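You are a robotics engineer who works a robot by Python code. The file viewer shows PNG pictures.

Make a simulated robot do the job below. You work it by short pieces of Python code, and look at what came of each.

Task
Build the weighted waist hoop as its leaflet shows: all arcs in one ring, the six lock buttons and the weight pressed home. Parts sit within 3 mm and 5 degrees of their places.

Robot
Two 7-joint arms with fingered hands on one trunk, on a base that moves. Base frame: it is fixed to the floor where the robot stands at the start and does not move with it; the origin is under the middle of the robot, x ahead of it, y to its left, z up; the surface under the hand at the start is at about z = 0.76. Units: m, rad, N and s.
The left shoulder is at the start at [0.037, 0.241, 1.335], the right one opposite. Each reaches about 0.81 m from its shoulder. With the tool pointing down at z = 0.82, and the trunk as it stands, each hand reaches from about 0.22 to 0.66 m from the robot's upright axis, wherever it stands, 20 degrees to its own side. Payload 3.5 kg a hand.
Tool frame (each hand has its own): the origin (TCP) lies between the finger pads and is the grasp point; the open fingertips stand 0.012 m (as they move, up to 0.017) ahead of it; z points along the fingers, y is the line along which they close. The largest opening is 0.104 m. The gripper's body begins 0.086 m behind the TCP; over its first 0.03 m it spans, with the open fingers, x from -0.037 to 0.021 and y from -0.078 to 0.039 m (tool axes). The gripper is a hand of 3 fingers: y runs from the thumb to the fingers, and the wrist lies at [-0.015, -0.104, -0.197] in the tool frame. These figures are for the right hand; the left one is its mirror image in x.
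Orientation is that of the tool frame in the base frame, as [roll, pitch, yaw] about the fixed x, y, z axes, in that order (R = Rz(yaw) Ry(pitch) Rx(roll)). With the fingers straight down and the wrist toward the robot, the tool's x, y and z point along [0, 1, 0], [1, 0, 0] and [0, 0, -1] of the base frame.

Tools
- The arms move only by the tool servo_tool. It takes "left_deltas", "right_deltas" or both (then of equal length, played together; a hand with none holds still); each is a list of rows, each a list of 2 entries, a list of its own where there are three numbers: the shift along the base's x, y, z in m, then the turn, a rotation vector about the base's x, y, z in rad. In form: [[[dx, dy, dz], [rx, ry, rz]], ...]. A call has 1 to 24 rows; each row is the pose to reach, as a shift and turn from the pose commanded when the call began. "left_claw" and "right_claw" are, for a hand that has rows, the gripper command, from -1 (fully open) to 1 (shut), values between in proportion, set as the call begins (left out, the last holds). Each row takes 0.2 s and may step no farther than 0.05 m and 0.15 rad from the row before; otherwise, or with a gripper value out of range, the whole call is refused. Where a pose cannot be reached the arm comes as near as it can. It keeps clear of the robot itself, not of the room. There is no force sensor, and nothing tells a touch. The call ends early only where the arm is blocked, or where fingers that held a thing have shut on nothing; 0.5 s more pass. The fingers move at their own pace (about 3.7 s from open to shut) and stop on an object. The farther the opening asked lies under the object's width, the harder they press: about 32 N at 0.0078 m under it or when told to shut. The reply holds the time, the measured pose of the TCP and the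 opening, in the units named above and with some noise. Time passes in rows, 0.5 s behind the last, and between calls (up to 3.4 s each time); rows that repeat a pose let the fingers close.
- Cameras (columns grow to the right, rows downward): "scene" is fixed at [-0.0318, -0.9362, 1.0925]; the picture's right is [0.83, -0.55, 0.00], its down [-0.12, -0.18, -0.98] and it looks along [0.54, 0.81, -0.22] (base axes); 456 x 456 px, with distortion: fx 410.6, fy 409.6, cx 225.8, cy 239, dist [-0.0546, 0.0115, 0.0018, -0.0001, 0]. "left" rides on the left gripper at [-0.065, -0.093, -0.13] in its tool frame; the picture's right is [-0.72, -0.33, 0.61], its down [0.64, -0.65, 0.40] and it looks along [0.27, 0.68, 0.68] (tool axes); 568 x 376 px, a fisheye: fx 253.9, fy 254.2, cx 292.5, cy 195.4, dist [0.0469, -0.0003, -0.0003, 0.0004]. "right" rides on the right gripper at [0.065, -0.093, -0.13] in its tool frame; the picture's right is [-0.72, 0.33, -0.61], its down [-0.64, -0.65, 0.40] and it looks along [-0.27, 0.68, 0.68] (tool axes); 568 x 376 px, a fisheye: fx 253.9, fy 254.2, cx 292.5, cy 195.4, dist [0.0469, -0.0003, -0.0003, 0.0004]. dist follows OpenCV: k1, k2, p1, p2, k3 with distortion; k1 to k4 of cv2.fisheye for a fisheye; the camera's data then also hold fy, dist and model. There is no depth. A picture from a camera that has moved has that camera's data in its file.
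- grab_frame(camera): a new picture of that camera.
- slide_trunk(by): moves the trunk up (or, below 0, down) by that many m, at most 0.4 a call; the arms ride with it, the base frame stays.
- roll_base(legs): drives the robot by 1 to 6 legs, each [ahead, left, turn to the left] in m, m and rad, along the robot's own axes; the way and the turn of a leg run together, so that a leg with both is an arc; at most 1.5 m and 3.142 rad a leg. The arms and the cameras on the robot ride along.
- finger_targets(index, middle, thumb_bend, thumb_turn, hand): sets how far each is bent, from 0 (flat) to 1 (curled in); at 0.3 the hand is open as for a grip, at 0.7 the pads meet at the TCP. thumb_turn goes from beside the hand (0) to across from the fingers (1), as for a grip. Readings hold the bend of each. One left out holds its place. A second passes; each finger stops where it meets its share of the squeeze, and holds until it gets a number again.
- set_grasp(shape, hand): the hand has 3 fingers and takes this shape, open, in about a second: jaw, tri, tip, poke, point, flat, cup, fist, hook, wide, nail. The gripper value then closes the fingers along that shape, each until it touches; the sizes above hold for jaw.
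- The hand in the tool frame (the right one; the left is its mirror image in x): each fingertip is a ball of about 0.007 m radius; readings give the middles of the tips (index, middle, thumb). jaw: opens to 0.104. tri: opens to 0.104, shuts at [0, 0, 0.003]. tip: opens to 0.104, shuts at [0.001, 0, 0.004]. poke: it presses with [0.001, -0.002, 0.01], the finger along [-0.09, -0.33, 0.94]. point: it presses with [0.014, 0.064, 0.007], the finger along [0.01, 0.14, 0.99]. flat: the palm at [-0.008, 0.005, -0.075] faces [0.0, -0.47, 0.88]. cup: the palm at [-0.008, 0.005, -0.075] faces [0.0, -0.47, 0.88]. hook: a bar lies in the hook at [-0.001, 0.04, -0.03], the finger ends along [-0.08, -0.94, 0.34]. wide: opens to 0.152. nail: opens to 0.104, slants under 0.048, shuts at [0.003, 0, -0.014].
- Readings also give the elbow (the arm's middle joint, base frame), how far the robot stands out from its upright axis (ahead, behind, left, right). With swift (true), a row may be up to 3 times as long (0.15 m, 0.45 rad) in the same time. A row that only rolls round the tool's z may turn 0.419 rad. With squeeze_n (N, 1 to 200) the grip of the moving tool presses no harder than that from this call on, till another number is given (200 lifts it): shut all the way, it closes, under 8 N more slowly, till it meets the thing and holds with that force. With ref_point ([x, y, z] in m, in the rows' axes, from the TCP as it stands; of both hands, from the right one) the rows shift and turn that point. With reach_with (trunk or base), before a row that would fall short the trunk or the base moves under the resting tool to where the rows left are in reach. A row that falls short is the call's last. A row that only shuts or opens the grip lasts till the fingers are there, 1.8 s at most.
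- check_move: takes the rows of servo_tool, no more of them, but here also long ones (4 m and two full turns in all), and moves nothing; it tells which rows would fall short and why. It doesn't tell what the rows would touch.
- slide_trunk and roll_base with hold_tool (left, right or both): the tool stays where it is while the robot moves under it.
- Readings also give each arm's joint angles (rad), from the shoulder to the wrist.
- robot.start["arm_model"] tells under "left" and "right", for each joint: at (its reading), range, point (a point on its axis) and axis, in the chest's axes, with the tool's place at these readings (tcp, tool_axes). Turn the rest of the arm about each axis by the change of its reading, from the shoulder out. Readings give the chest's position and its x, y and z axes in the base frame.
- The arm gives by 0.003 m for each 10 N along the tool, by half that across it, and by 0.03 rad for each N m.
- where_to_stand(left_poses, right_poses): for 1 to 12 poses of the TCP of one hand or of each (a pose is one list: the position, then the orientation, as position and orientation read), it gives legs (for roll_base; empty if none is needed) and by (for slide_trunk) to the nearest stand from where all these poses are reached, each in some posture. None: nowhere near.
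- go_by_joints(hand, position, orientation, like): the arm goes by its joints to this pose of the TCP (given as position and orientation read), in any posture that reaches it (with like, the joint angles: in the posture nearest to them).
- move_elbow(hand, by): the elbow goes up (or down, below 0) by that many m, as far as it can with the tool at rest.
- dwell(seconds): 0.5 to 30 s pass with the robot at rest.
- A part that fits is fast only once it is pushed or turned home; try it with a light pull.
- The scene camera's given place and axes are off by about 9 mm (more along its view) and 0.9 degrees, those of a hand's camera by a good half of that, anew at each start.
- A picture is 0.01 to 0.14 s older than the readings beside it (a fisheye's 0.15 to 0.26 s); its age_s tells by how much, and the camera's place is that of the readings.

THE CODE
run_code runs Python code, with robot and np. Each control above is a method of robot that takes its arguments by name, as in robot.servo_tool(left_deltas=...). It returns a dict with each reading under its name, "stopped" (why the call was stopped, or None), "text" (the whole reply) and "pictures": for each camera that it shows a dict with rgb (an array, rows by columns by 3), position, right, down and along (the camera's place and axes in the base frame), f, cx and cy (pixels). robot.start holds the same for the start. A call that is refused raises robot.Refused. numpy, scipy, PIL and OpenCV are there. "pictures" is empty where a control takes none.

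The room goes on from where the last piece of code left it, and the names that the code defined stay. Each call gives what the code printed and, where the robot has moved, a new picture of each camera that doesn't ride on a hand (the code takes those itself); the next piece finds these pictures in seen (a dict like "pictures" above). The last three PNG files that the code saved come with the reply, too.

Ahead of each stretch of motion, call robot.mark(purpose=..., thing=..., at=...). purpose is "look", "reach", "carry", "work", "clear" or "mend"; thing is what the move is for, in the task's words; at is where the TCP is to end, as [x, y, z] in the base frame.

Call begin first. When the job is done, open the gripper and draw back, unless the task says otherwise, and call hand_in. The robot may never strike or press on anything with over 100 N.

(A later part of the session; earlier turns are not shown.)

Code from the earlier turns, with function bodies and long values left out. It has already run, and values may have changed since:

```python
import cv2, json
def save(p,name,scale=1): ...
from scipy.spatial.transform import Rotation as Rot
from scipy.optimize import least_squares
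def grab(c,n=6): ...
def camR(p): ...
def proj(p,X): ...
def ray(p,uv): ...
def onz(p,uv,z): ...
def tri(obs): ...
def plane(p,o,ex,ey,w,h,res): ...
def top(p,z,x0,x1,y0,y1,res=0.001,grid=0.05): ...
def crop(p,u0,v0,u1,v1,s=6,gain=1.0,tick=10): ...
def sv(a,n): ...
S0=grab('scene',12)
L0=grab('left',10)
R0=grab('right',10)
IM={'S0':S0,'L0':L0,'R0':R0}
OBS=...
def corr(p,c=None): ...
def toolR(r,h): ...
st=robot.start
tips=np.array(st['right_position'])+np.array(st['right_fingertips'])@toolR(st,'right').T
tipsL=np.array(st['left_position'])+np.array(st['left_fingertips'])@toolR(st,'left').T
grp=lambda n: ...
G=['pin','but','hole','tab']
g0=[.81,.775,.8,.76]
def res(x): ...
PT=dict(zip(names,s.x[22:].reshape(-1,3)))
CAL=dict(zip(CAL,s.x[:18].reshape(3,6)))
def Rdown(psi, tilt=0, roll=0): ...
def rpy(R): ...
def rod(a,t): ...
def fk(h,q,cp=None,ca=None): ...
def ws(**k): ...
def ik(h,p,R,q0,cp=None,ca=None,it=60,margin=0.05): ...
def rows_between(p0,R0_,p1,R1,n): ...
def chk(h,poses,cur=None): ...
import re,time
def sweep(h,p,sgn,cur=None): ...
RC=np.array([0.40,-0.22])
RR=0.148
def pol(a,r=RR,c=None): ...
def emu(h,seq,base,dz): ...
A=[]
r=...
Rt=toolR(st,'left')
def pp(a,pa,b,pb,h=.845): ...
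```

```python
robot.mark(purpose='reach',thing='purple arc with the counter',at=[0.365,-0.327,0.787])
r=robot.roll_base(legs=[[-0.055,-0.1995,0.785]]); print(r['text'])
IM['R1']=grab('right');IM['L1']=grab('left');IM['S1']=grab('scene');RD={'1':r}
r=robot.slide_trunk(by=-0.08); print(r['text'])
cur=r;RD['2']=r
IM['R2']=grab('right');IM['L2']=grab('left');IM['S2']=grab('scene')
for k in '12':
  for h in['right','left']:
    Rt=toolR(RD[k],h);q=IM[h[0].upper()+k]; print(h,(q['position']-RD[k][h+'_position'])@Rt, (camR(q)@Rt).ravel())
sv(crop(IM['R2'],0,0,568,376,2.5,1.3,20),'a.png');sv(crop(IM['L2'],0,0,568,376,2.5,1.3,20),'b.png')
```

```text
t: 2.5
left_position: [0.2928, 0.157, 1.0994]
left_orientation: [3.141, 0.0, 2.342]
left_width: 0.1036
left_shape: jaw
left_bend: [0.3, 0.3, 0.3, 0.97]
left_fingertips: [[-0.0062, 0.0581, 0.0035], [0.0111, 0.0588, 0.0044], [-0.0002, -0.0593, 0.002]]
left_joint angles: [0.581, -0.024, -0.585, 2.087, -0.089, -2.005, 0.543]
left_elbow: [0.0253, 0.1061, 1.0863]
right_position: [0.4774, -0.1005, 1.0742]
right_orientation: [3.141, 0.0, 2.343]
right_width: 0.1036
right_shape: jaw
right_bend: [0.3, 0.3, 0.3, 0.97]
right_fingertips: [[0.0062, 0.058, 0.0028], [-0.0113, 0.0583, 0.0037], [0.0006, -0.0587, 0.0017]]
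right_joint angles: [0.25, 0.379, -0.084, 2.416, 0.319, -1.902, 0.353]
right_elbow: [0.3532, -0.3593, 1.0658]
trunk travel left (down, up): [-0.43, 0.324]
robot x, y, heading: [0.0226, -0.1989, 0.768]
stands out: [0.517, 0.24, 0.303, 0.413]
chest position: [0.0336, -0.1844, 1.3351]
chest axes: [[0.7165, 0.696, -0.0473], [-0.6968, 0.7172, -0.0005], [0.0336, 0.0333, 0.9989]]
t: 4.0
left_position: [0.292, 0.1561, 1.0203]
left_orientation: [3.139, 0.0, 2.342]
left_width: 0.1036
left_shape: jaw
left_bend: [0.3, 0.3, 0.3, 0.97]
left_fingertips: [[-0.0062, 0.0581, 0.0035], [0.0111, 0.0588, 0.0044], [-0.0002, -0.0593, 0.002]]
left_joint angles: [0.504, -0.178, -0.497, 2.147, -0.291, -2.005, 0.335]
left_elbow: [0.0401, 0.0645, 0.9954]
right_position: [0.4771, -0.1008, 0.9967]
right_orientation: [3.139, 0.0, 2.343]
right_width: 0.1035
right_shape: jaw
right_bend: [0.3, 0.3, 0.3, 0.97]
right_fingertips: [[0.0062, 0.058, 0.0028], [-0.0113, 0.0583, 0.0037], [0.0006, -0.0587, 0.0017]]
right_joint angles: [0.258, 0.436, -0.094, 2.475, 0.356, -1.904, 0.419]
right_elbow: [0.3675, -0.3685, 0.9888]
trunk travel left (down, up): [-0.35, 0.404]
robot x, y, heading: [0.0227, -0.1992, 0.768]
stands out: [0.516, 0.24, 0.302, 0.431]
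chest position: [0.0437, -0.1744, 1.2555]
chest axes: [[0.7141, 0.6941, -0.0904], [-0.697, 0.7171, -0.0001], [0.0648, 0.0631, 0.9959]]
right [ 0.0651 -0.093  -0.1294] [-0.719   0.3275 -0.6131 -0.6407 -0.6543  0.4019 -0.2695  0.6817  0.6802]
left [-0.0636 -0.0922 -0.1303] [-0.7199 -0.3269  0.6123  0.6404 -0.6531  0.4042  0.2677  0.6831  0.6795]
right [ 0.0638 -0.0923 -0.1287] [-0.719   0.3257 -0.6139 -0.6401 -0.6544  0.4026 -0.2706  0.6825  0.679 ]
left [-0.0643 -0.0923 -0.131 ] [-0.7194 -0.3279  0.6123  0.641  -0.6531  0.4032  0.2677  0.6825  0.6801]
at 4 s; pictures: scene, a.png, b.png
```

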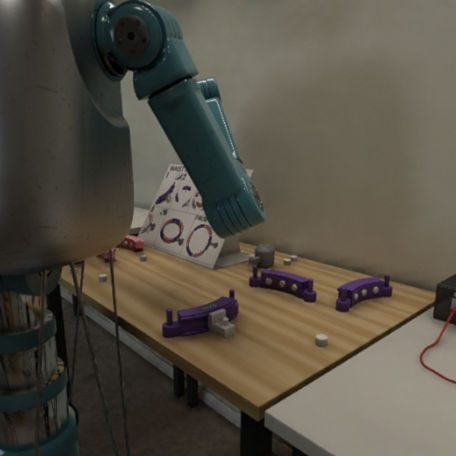

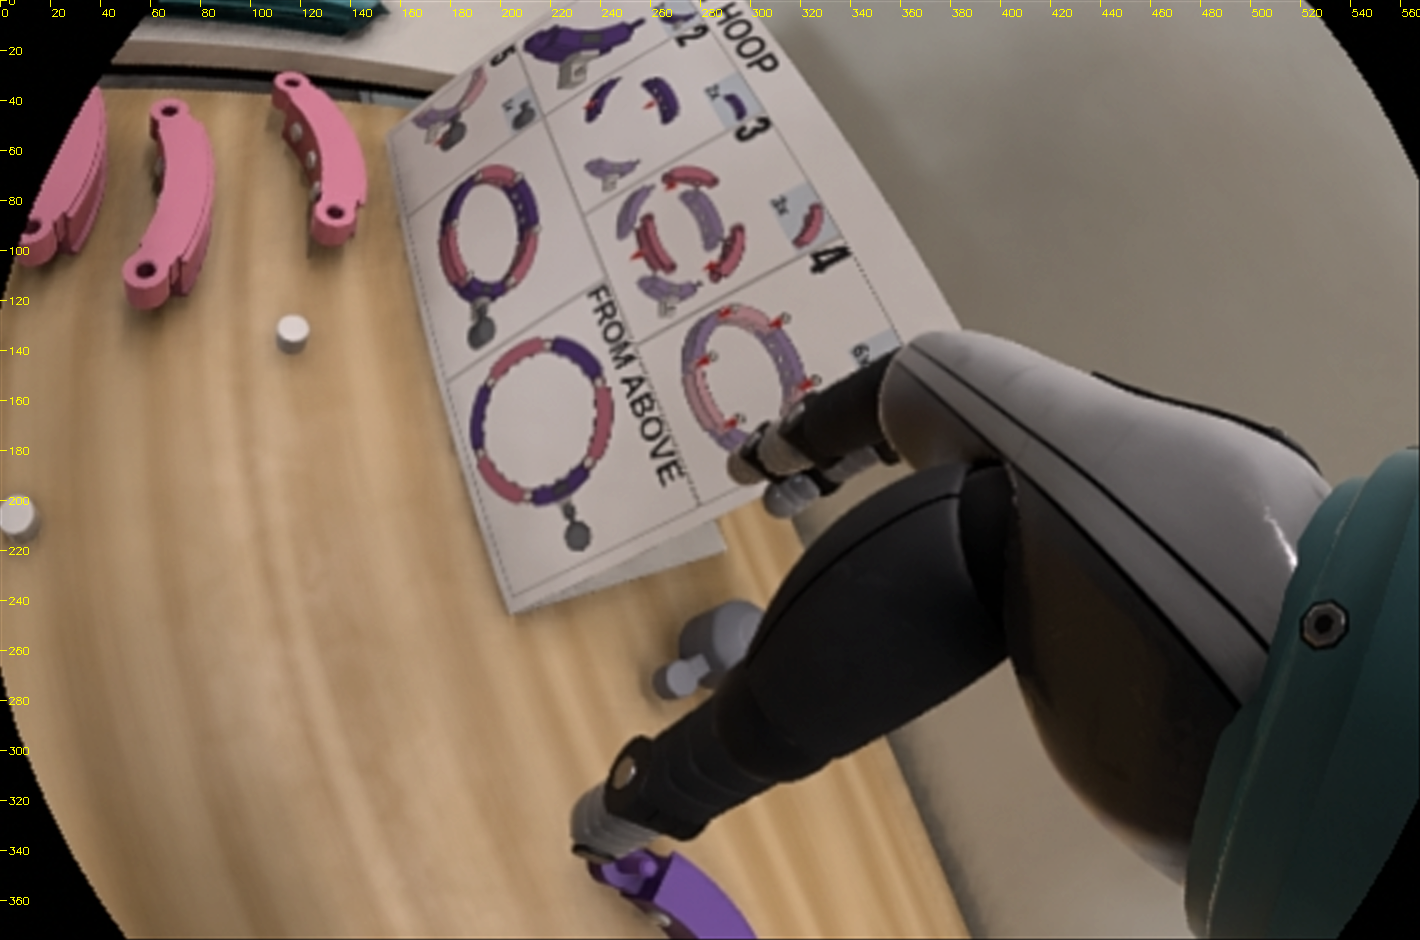

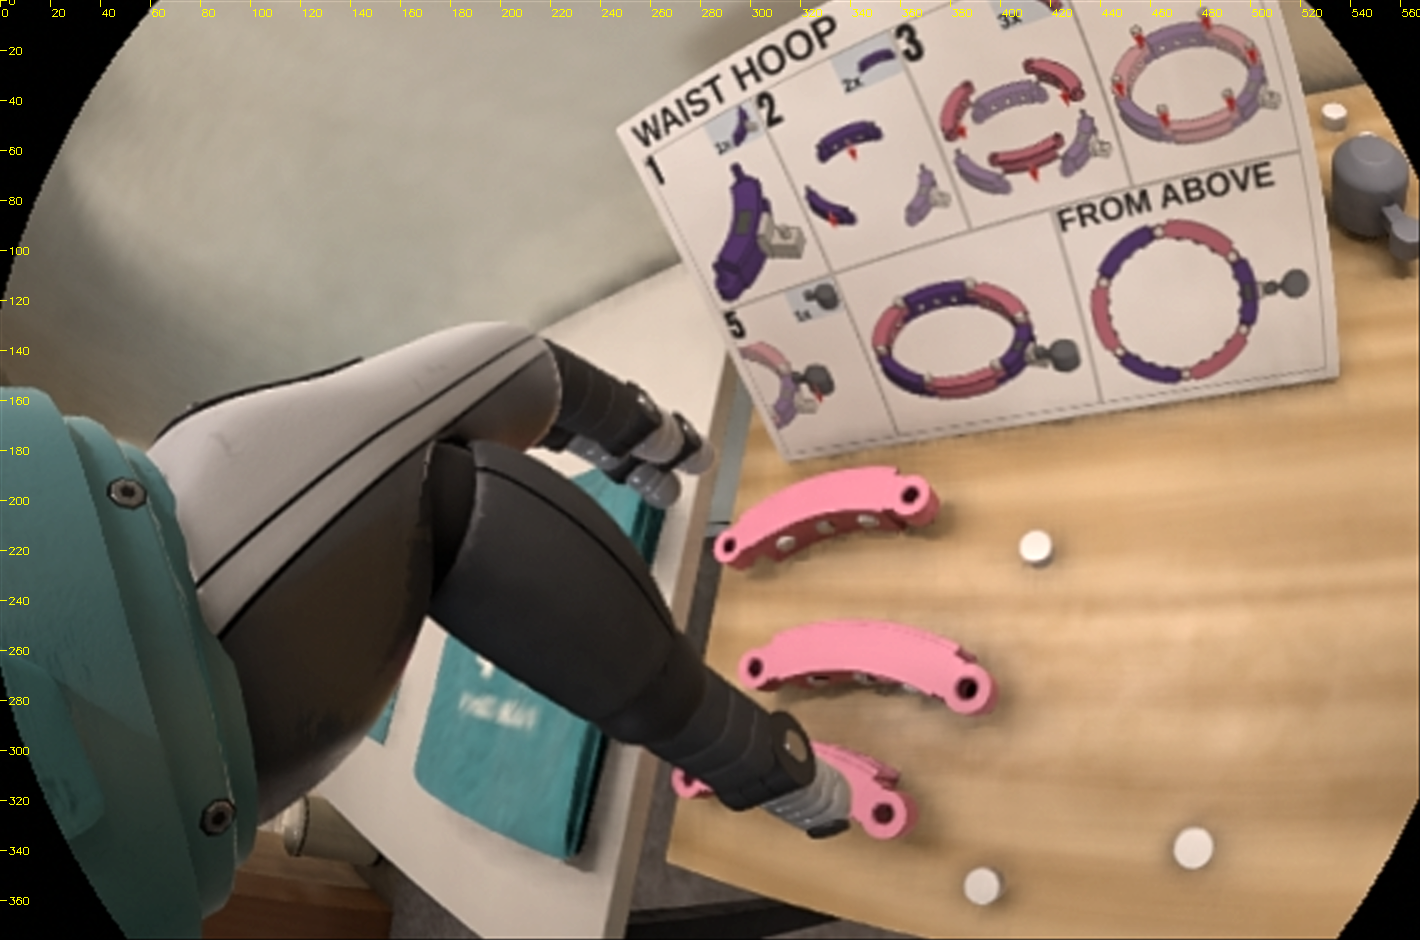

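```python
def blob(p,uv,rad,dark):
    g=p['rgbf'][...,0] if dark else p['rgbf'][...,2]
    s=8;u0,v0=uv[0]-rad,uv[1]-rad
    u,v=np.meshgrid(u0+np.arange(2*rad*s+1)/s,v0+np.arange(2*rad*s+1)/s)
    a=cv2.remap(g,u.astype(np.float32),v.astype(np.float32),cv2.INTER_CUBIC)
    if dark: a=-a
    d=np.hypot(u-uv[0],v-uv[1]); inner=np.where(d<rad*0.4,a,-1e9); k=np.unravel_index(inner.argmax(),a.shape)
    hi=np.percentile(a[d<rad*.4],85); lo=np.percentile(a[d>rad*.5],30 if dark else 70)
    m=(a>lo+(hi-lo)*(0.5 if dark else 0.6)).astype(np.uint8); n,lab=cv2.connectedComponents(m); m=lab==lab[k]
    return (round(float(u[m].mean()),2),round(float(v[m].mean()),2))
g={'R2':dict(h1a=(334,212),h1b=(292,82),h2a=(146,270),h2b=(169,110),h3a=(32,226),b4=(292,328),b5=(14,513)),
   'L2':dict(h1a=(910,494),h1b=(728,545),h2a=(968,688),h2b=(755,667),h3a=(883,813),b4=(1035,546),b5=(1193,847),b6=(982,886),b3=(1333,111))}
for i in g:
    OBS[i]={n:blob(IM[i],np.array(v)/2.5,12 if n in('b5','b6') else 9 if n=='b4' else 7,n[0]=='h') for n,v in g[i].items()}
    print(i,{n:np.round(np.array(OBS[i][n])-np.array(g[i][n])/2.5,1) for n in g[i]})
OBS['R2'].update(lBR=(511/2.5,614/2.5),lBL=(387/2.5,135/2.5))
OBS['L2'].update(lBR=(1338/2.5,377/2.5),lBL=(786/2.5,462/2.5),lTL=(615/2.5,129/2.5))
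for i in['L0','R0']:
    for n in OBS[i]:
        if n[0] in 'bh': 
            b=blob(IM[i],OBS[i][n],8,n[0]=='h');print(i,n,np.round(np.array(b)-OBS[i][n],1));OBS[i][n]=b
def BA():
    global CAL,PT,NZ
    names=sorted({k for o in OBS.values() for k in o}); X0=[]
    for n in names:
        o=[(corr(IM[i]),OBS[i][n]) for i in OBS if n in OBS[i]]
        X0.append(tri(o)[0] if len(o)>1 else onz(*o[0],g0[G.index(grp(n))]))
    hi=[i for i in OBS if i[0]!='S']; nh=len(hi)
    def res(x,v=False):
        cal=dict(zip(CAL,x[:18].reshape(3,6))); g=x[18:22]; nz=dict(zip(hi,x[22:22+6*nh].reshape(-1,6))); X=dict(zip(names,x[22+6*nh:].reshape(-1,3))); r=[]
        for i in OBS:
            q=corr(IM[i],cal[IM[i]['cam']]+nz.get(i,0))
            e=proj(q,[X[n] for n in OBS[i]])-np.array(list(OBS[i].values()))
            if v: print(i,{n:tuple(map(float,np.round(a,1))) for n,a in zip(OBS[i],e)})
            r+=list((e/0.35).ravel())
        for n in names:
            if grp(n): r.append((X[n][2]-g[G.index(grp(n))])/(0.0003 if n[0]!='l' else 0.002))
        q=corr(S0,cal['scene'])
        r+=list((proj(q,[tips[2],tipsL[2]])-[(184.3,156.2),(143.4,143.2)]).ravel()/1.0)
        for c in cal:
            k=1 if c=='scene' else .55
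            r+=list(cal[c][:3]/(0.006*k))+list(cal[c][3:]/(0.01*k))
        for i in hi: r+=list(nz[i]/np.r_[[.0006]*3,[.001]*3])
        d=[np.linalg.norm(X[a]-X[b]) for a,b in[('A1','A2'),('B1','B2'),('C1','C2'),('h1a','h1b'),('h2a','h2b')]]
        if v: print(np.array(d))
        r+=list((d-np.mean(d))/.0003)
        return np.array(r)
    s=least_squares(res,np.r_[np.zeros(18),g0,np.zeros(6*nh),np.ravel(X0)],loss='soft_l1',f_scale=2)
    res(s.x,True);print(s.cost,s.x[:18].reshape(3,6),s.x[18:22])
    PT=dict(zip(names,s.x[22+6*nh:].reshape(-1,3)));CAL=dict(zip(CAL,s.x[:18].reshape(3,6)));NZ=dict(zip(hi,s.x[22:22+6*nh].reshape(-1,6)))
    print(PT);print(NZ)
BA()
```

```text
R2 {'h1a': array([0.3, 0. ]), 'h1b': array([-0.1,  0.3]), 'h2a': array([-0.2, -0. ]), 'h2b': array([0.1, 0.3]), 'h3a': array([-3.1, -0.9]), 'b4': array([ 0.2, -0.1]), 'b5': array([0.7, 0.4])}
L2 {'h1a': array([-0.1,  0.3]), 'h1b': array([0.4, 0.1]), 'h2a': array([-0.5,  0.1]), 'h2b': array([-0.1,  0.2]), 'h3a': array([0.1, 0.1]), 'b4': array([-0. , -0.1]), 'b5': array([0.1, 0.2]), 'b6': array([-0.3, -0.1]), 'b3': array([ 0.3, -0.2])}
L0 b2 [0.1 0.1]
L0 b3 [0.1 0.1]
L0 b4 [-0.1  0.2]
L0 h1a [-0.1  0. ]
R0 b1 [0.1 0. ]
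R0 b2 [ 0.2 -0.5]
R0 b3 [ 0.4 -0.2]
R0 b4 [-0.2 -0.2]
S0 {'A1': (0.1, 0.3), 'A2': (0.4, -0.1), 'B1': (0.0, -0.6), 'B2': (-0.1, 0.0), 'C1': (-0.0, 0.0), 'C2': (0.0, 0.1), 'b1': (0.1, 0.0), 'b2': (0.1, 0.0), 'b3': (-0.0, 0.1), 'lBR': (-0.6, 0.1), 'lTR': (0.1, -0.1), 'lTL': (0.3, 0.0), 'b4': (-0.2, 0.2), 'b5': (0.1, 0.1), 'b6': (0.2, -0.2), 'h1a': (-0.3, -0.3), 'wt': (-0.3, 0.1), 'wp': (-0.4, 0.1), 'h2a': (0.1, 0.3), 'h3a': (0.0, -0.1), 'tFR': (-0.0, -0.0), 'tFL': (-0.0, -0.0)}
L0 {'A1': (-0.1, 0.2), 'A2': (0.1, 0.3), 'B1': (0.1, -0.1), 'B2': (0.1, -0.1), 'b2': (-0.1, -0.0), 'b3': (0.1, -0.1), 'wt': (0.1, 0.7), 'lTR': (-0.1, -0.1), 'lBR': (-0.2, -0.1), 'lTL': (-0.1, 0.3), 'b4': (-0.0, -0.2), 'h1a': (-0.0, -0.0), 'tBR': (-0.0, 0.0), 'lBL': (0.1, -0.1)}
R0 {'A1': (-0.1, -0.0), 'A2': (0.1, 0.0), 'C2': (-0.0, -0.0), 'b1': (-0.2, 0.0), 'wp': (0.3, -0.2), 'b2': (-0.1, 0.1), 'b3': (-0.1, 0.0), 'b4': (-0.3, -0.0), 'lTR': (-0.2, 0.1), 'lBR': (0.0, 0.2), 'wt': (2.1, -0.3)}
R2 {'h1a': (0.1, -0.1), 'h1b': (0.1, -0.2), 'h2a': (-0.2, -0.2), 'h2b': (0.0, -0.3), 'h3a': (1.6, 0.5), 'b4': (0.1, -0.1), 'b5': (-0.3, -0.0), 'lBR': (-0.2, 0.3), 'lBL': (-0.4, 0.2)}
L2 {'h1a': (0.1, 0.1), 'h1b': (0.3, 0.1), 'h2a': (0.0, -0.2), 'h2b': (0.3, 0.1), 'h3a': (-0.3, 0.8), 'b4': (0.1, -0.0), 'b5': (-0.0, -0.2), 'b6': (-0.0, 0.1), 'b3': (-0.1, -0.0), 'lBR': (-0.2, -0.5), 'lBL': (-0.3, -0.4), 'lTL': (0.1, -0.1)}
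[0.1478 0.1479 0.1478 0.1479 0.1479]
48.32537438404419 [[-0.0002 -0.0013 -0.0075 -0.01    0.0014 -0.0035]
 [ 0.0057  0.0014 -0.0021 -0.002  -0.0012 -0.0163]
 [ 0.0037 -0.0013  0.0032 -0.0025  0.0035  0.0049]] [0.8129 0.7788 0.8038 0.7685]
{'A1': array([ 0.539 , -0.2053,  0.8131]), 'A2': array([ 0.5807, -0.347 ,  0.8129]), 'B1': array([ 0.5995, -0.421 ,  0.8128]), 'B2': array([ 0.7473, -0.419 ,  0.8129]), 'C1': array([ 0.2545, -0.3289,  0.813 ]), 'C2': array([ 0.401, -0.309,  0.813]), 'b1': array([ 0.4516, -0.5038,  0.7788]), 'b2': array([ 0.7217, -0.1165,  0.7788]), 'b3': array([ 0.7623, -0.0996,  0.7788]), 'b4': array([0.3999, 0.1428, 0.7788]), 'b5': array([0.2453, 0.0259, 0.7788]), 'b6': array([0.2   , 0.1313, 0.7787]), 'h1a': array([0.4215, 0.2229, 0.8037]), 'h1b': array([0.3769, 0.3639, 0.8038]), 'h2a': array([0.3061, 0.1604, 0.8038]), 'h2b': array([0.292 , 0.3076, 0.8038]), 'h3a': array([0.2258, 0.1908, 0.8039]), 'lBL': array([0.4662, 0.3638, 0.7686]), 'lBR': array([ 0.5192, -0.0468,  0.7684]), 'lTL': array([0.6108, 0.3829, 1.027 ]), 'lTR': array([ 0.6645, -0.0281,  1.0271]), 'tBR': array([ 0.8568, -0.4893,  0.7685]), 'tFL': array([0.1249, 0.3512, 0.7685]), 'tFR': array([ 0.2544, -0.584 ,  0.7685]), 'wp': array([ 0.337 , -0.3808,  0.7959]), 'wt': array([ 0.6551, -0.0954,  0.8261])}
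{'L0': array([ 0.0001,  0.0009,  0.0001, -0.0005, -0.0001,  0.0006]), 'R0': array([ 0.0004,  0.0001,  0.0003,  0.0001,  0.0004, -0.0003]), 'R2': array([-0.0003, -0.0001, -0.0002, -0.0001, -0.0003,  0.0005]), 'L2': array([ 0.0001, -0.0008, -0.0002,  0.0004,  0.    , -0.0009])}
at 4 s; pictures: none, as the robot has not moved
```

```python
del OBS['R2']['h3a']; del OBS['R0']['wt']
CMD={}
def sync(r,hs=('left','right')):
    for h in hs: CMD[h]=[np.array(r[h+'_position']),toolR(r,h)]
sync(cur); LOG=[]
def psi_of(R): return np.degrees(np.arctan2(R[1,1],R[0,1]))
def path(h,wps,step=0.04,rstep=0.13):
    # wps: list of (p,R[,step]); straight pieces
    out=[];p0,R0_=CMD[h]
    for w in wps:
        p1=np.array(w[0],float);R1=w[1];s=w[2] if len(w)>2 else step
        rv=Rot.from_matrix(R1@R0_.T).as_rotvec()
        n=max(1,int(np.ceil(max(np.linalg.norm(p1-p0)/s,np.linalg.norm(rv)/rstep)-1e-6)))
        for k in range(1,n+1): out.append((p0+(p1-p0)*k/n,Rot.from_rotvec(rv*k/n).as_matrix()@R0_))
        p0,R0_=p1,R1
    return out
def curve(h,wps,step=0.042,rstep=0.135,round_=0.025,start=None):
    # flowing path through (x,y,z,psi[,tilt,roll]) points with rounded corners and eased ends
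    p0,R0_=start or CMD[h]; ps0=psi_of(R0_); W=np.array([list(w)+[0]*(6-len(w)) for w in wps],float)
    ps0+=360*np.round((W[0,3]-ps0)/360)
    e=Rot.from_matrix(Rot.from_euler('z',-ps0,degrees=True).as_matrix()@R0_@Rdown(0).T).as_euler('xyz',degrees=True)
    W=np.vstack([np.r_[p0,ps0,-e[1],e[0]],W])
    sc=np.r_[[1/step]*3,[np.radians(1)/rstep]*3]
    ln=lambda d: np.maximum(np.linalg.norm((d*sc)[...,:3],axis=-1),np.linalg.norm((d*sc)[...,3:],axis=-1))
    pts=[W[0]]
    for i in range(1,len(W)-1):
        a,b=W[i-1]-W[i],W[i+1]-W[i]
        fa=min(.5,round_/step/max(ln(a),1e-9));fb=min(.5,round_/step/max(ln(b),1e-9))
        for t in np.linspace(0,1,12): pts.append(W[i]+a*fa*(1-t)**2+b*fb*t**2)
    pts.append(W[-1]);pts=np.array(pts);S=np.r_[0,np.cumsum(ln(np.diff(pts,axis=0))+1e-9)]
    n=int(np.ceil(S[-1]+1.0));v=np.ones(n);v[0]=.55;v[-1]=.45
    s=np.cumsum(v)/v.sum()*S[-1]
    Q=np.array([np.interp(s,S,pts[:,j]) for j in range(6)]).T
    return [(q[:3],Rdown(*q[3:])) for q in Q]
def torows(h,poses):
    p0,R0_=CMD[h]
    return [[list(map(float,p-p0)),list(map(float,Rot.from_matrix(R@R0_.T).as_rotvec()))] for p,R in poses]
def check(h,poses): return robot.check_move(**{h+'_deltas':torows(h,poses[:24] if len(poses)<=24 else poses[::-1][::2][::-1])})['text'].split('\n')[0]
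def show(r,h):
    R=toolR(r,h);d=np.array(r[h+'_position'])-CMD[h][0];dr=Rot.from_matrix(R@CMD[h][1].T).as_rotvec()
    print('t',r['t'],h,r[h+'_position'],'psi %.2f'%psi_of(R),'err mm',np.round(d*1e3,1),'mrad',np.round(dr*1e3,1),'w',r[h+'_width'],'stopped',r['stopped'])
    print('   tips',r[h+'_fingertips'],'q',r[h+'_joint angles'],'elbow',r[h+'_elbow'])
def run(left=None,right=None,lc=None,rc=None,**k):
    global cur
    P_={h:list(v) for h,v in(('left',left),('right',right)) if v is not None}
    n=max(len(v) for v in P_.values())
    for h in P_:
        P_[h]+=[P_[h][-1]]*(n-len(P_[h])); c=check(h,P_[h])
        if not c.startswith('every'): raise RuntimeError(c)
    for a in range(0,n,24):
        kw=dict(k)
        for h in P_: kw[h+'_deltas']=torows(h,P_[h][a:a+24])
        if a==0 and lc is not None: kw['left_claw']=float(lc)
        if a==0 and rc is not None: kw['right_claw']=float(rc)
        r=robot.servo_tool(**kw);cur=r
        for h in P_: CMD[h]=list(P_[h][a:a+24][-1]); show(r,h)
        LOG.append((dict(CMD),{k_:v for k_,v in r.items() if k_!='pictures'}))
        ex=[l for l in r['text'].split('\n') if not re.match(r'(t:|left_|right_|trunk travel|robot x|stands out|chest )',l)]
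        if ex: print('   NOTE',ex)
        if r['stopped']: raise RuntimeError('stopped: '+str(r['stopped']))
    return r
claw=lambda w: 1-2*w/0.104
def snap(tag,cams=('right','scene'),n=6):
    for c in cams:
        q=grab(c,n if c!='scene' else 10); q['read']={k:v for k,v in cur.items() if k not in('pictures','text')}; q['cmd']=dict(CMD); IM[c[0].upper()+tag]=q
robot.mark(purpose='reach',thing='purple arc with the counter',at=[0.364,-0.332,0.79])
r=run(right=curve('right',[(0.364,-0.332,0.85,111)]),rc=claw(0.062))
snap('3'); print(r['pictures'].keys())
sv(crop(IM['R3'],0,0,568,376,2.5,1.3,20),'a.png');sv(crop(IM['S3'],130,200,290,350,7,1.5),'b.png')
```

```text
Traceback (most recent call last):
  File "code15", line 68, in <module>
    r=run(right=curve('right',[(0.364,-0.332,0.85,111)]),rc=claw(0.062))
  File "code15", line 50, in run
    if not c.startswith('every'): raise RuntimeError(c)
                                  ^^^^^^^^^^^^^^^^^^^^^
RuntimeError: right hand would fall short: row 2, 3, 4, 5, 6, 7, 8, 9, 10 (row 2: joint 4 at its end (1 is at the shoulder); short by 0.028 m and 0.105 rad; another posture of the arm reaches the last pose; with reach_with the robot looks for a place from which the rows are in reach)
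at 4 s; pictures: scene
```

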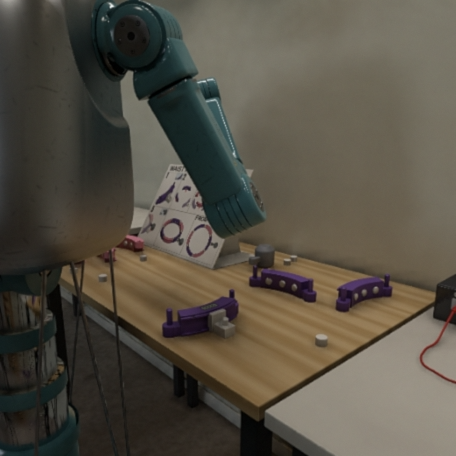

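```python
for w in [(0.47,-0.19,0.91,75),(0.49,-0.2,0.91,75),(0.51,-0.22,0.9,80)]:
    ps=curve('right',[w,(0.364,-0.332,0.845,111)],round_=0.1)
    c=check('right',ps);print(w,len(ps),c)
    if c.startswith('every'): break
r=run(right=ps,rc=claw(0.062))
snap('3'); print(r['pictures'].keys())
sv(crop(IM['R3'],0,0,568,376,2.5,1.3,20),'a.png');sv(crop(IM['S3'],130,200,290,350,7,1.5),'b.png')
```

```text
(0.47, -0.19, 0.91, 75) 10 every row is in reach
t 6.5 right [0.3638, -0.3322, 0.845] psi 110.89 err mm [-0.2 -0.2  0. ] mrad [-1.1  1.7 -1.9] w 0.0624 stopped None
   tips [[0.0062, 0.0379, 0.004], [-0.0113, 0.038, 0.0044], [0.0008, -0.0388, 0.0025]] q [-0.941, 0.557, 0.578, 2.267, 1.417, -1.213, -1.349] elbow [0.2039, -0.5925, 1.1039]
   NOTE ["right joints allow a turn about the tool's z of: [1.222, -3.316]"]
dict_keys([])
at 7 s; pictures: scene, a.png, b.png
```

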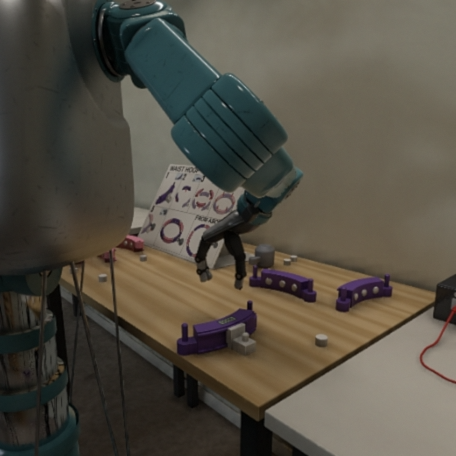

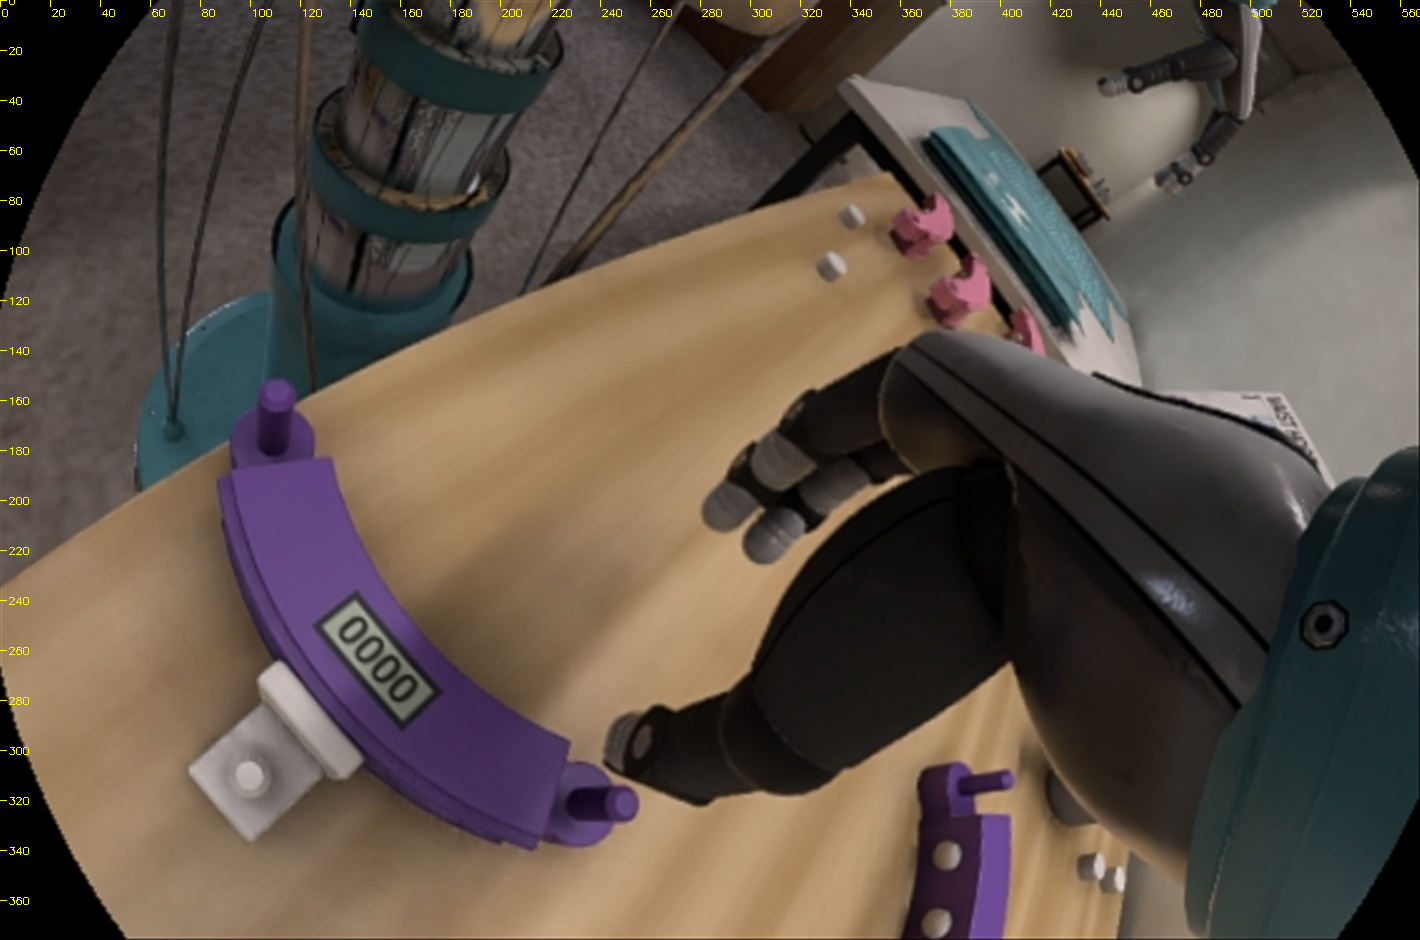

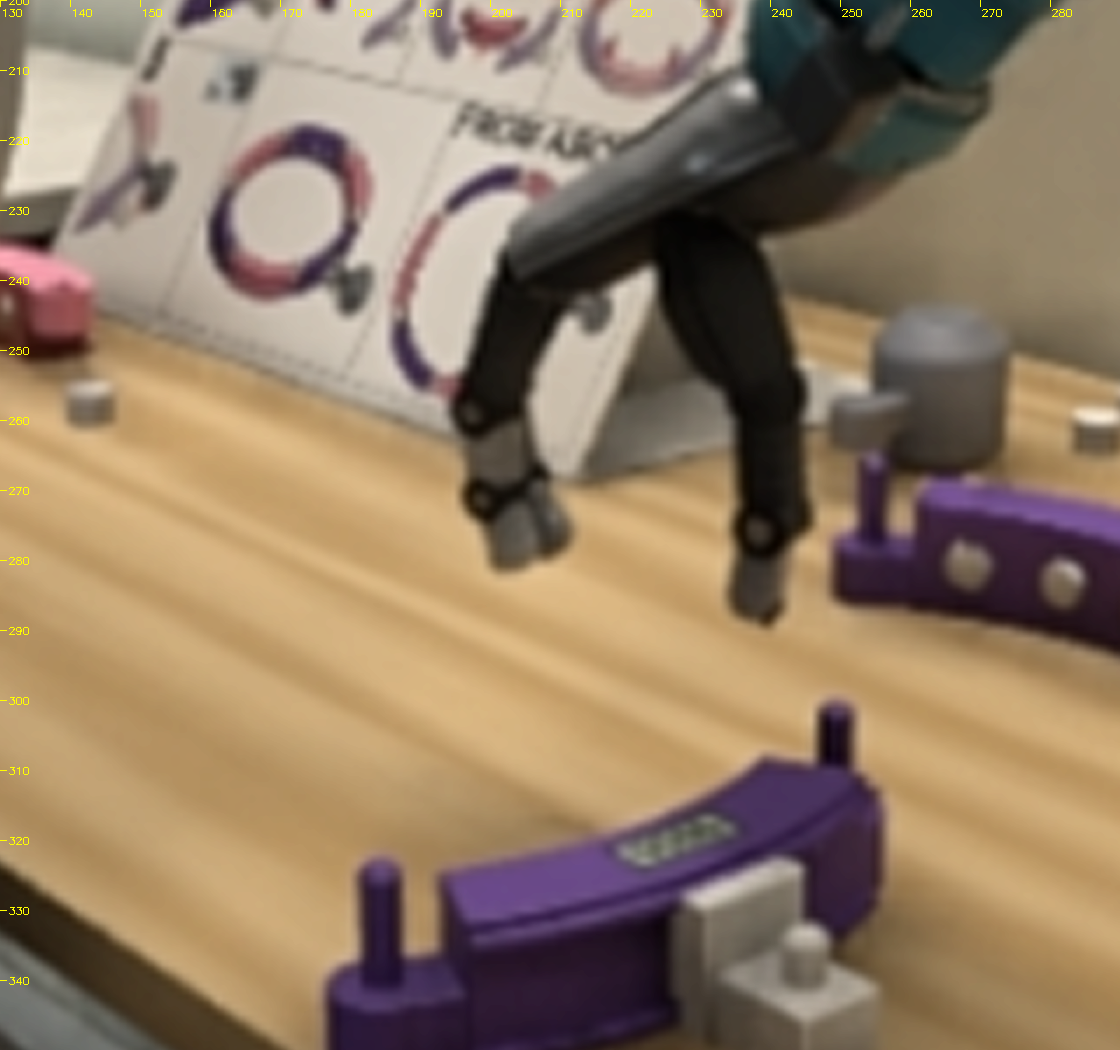

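```python
q=corr(IM['R3']);s_=corr(IM['S3'])
for a,b in[((277/2.5,394/2.5),(130+380/7,200+866/7)),((624/2.5,803/2.5),(130+836/7,200+706/7))]:
    print(tri([(q,np.array(a)),(s_,np.array(b))]),onz(q,a,.813))
sv(crop(IM['R3'],60,140,280,350,6,1.6),'a.png');sv(crop(IM['S3'],165,255,275,365,11,1.7),'b.png')
d=np.abs(IM['S3']['rgbf']-IM['S2']['rgbf']).max(2); sv(cv2.resize(np.clip(d*4,0,255).astype(np.uint8),None,fx=2,fy=2),'c.png')
```

```text
(array([ 0.2492, -0.3915,  0.8114]), [array([-1. ,  3.1]), array([-1.2, -0.7])]) [ 0.248  -0.3903  0.813 ]
(array([ 0.3962, -0.3699,  0.8105]), [array([0.4, 3.7]), array([-1.4,  0. ])]) [ 0.3932 -0.3694  0.813 ]
at 7 s; pictures: a.png, b.png, c.png
```

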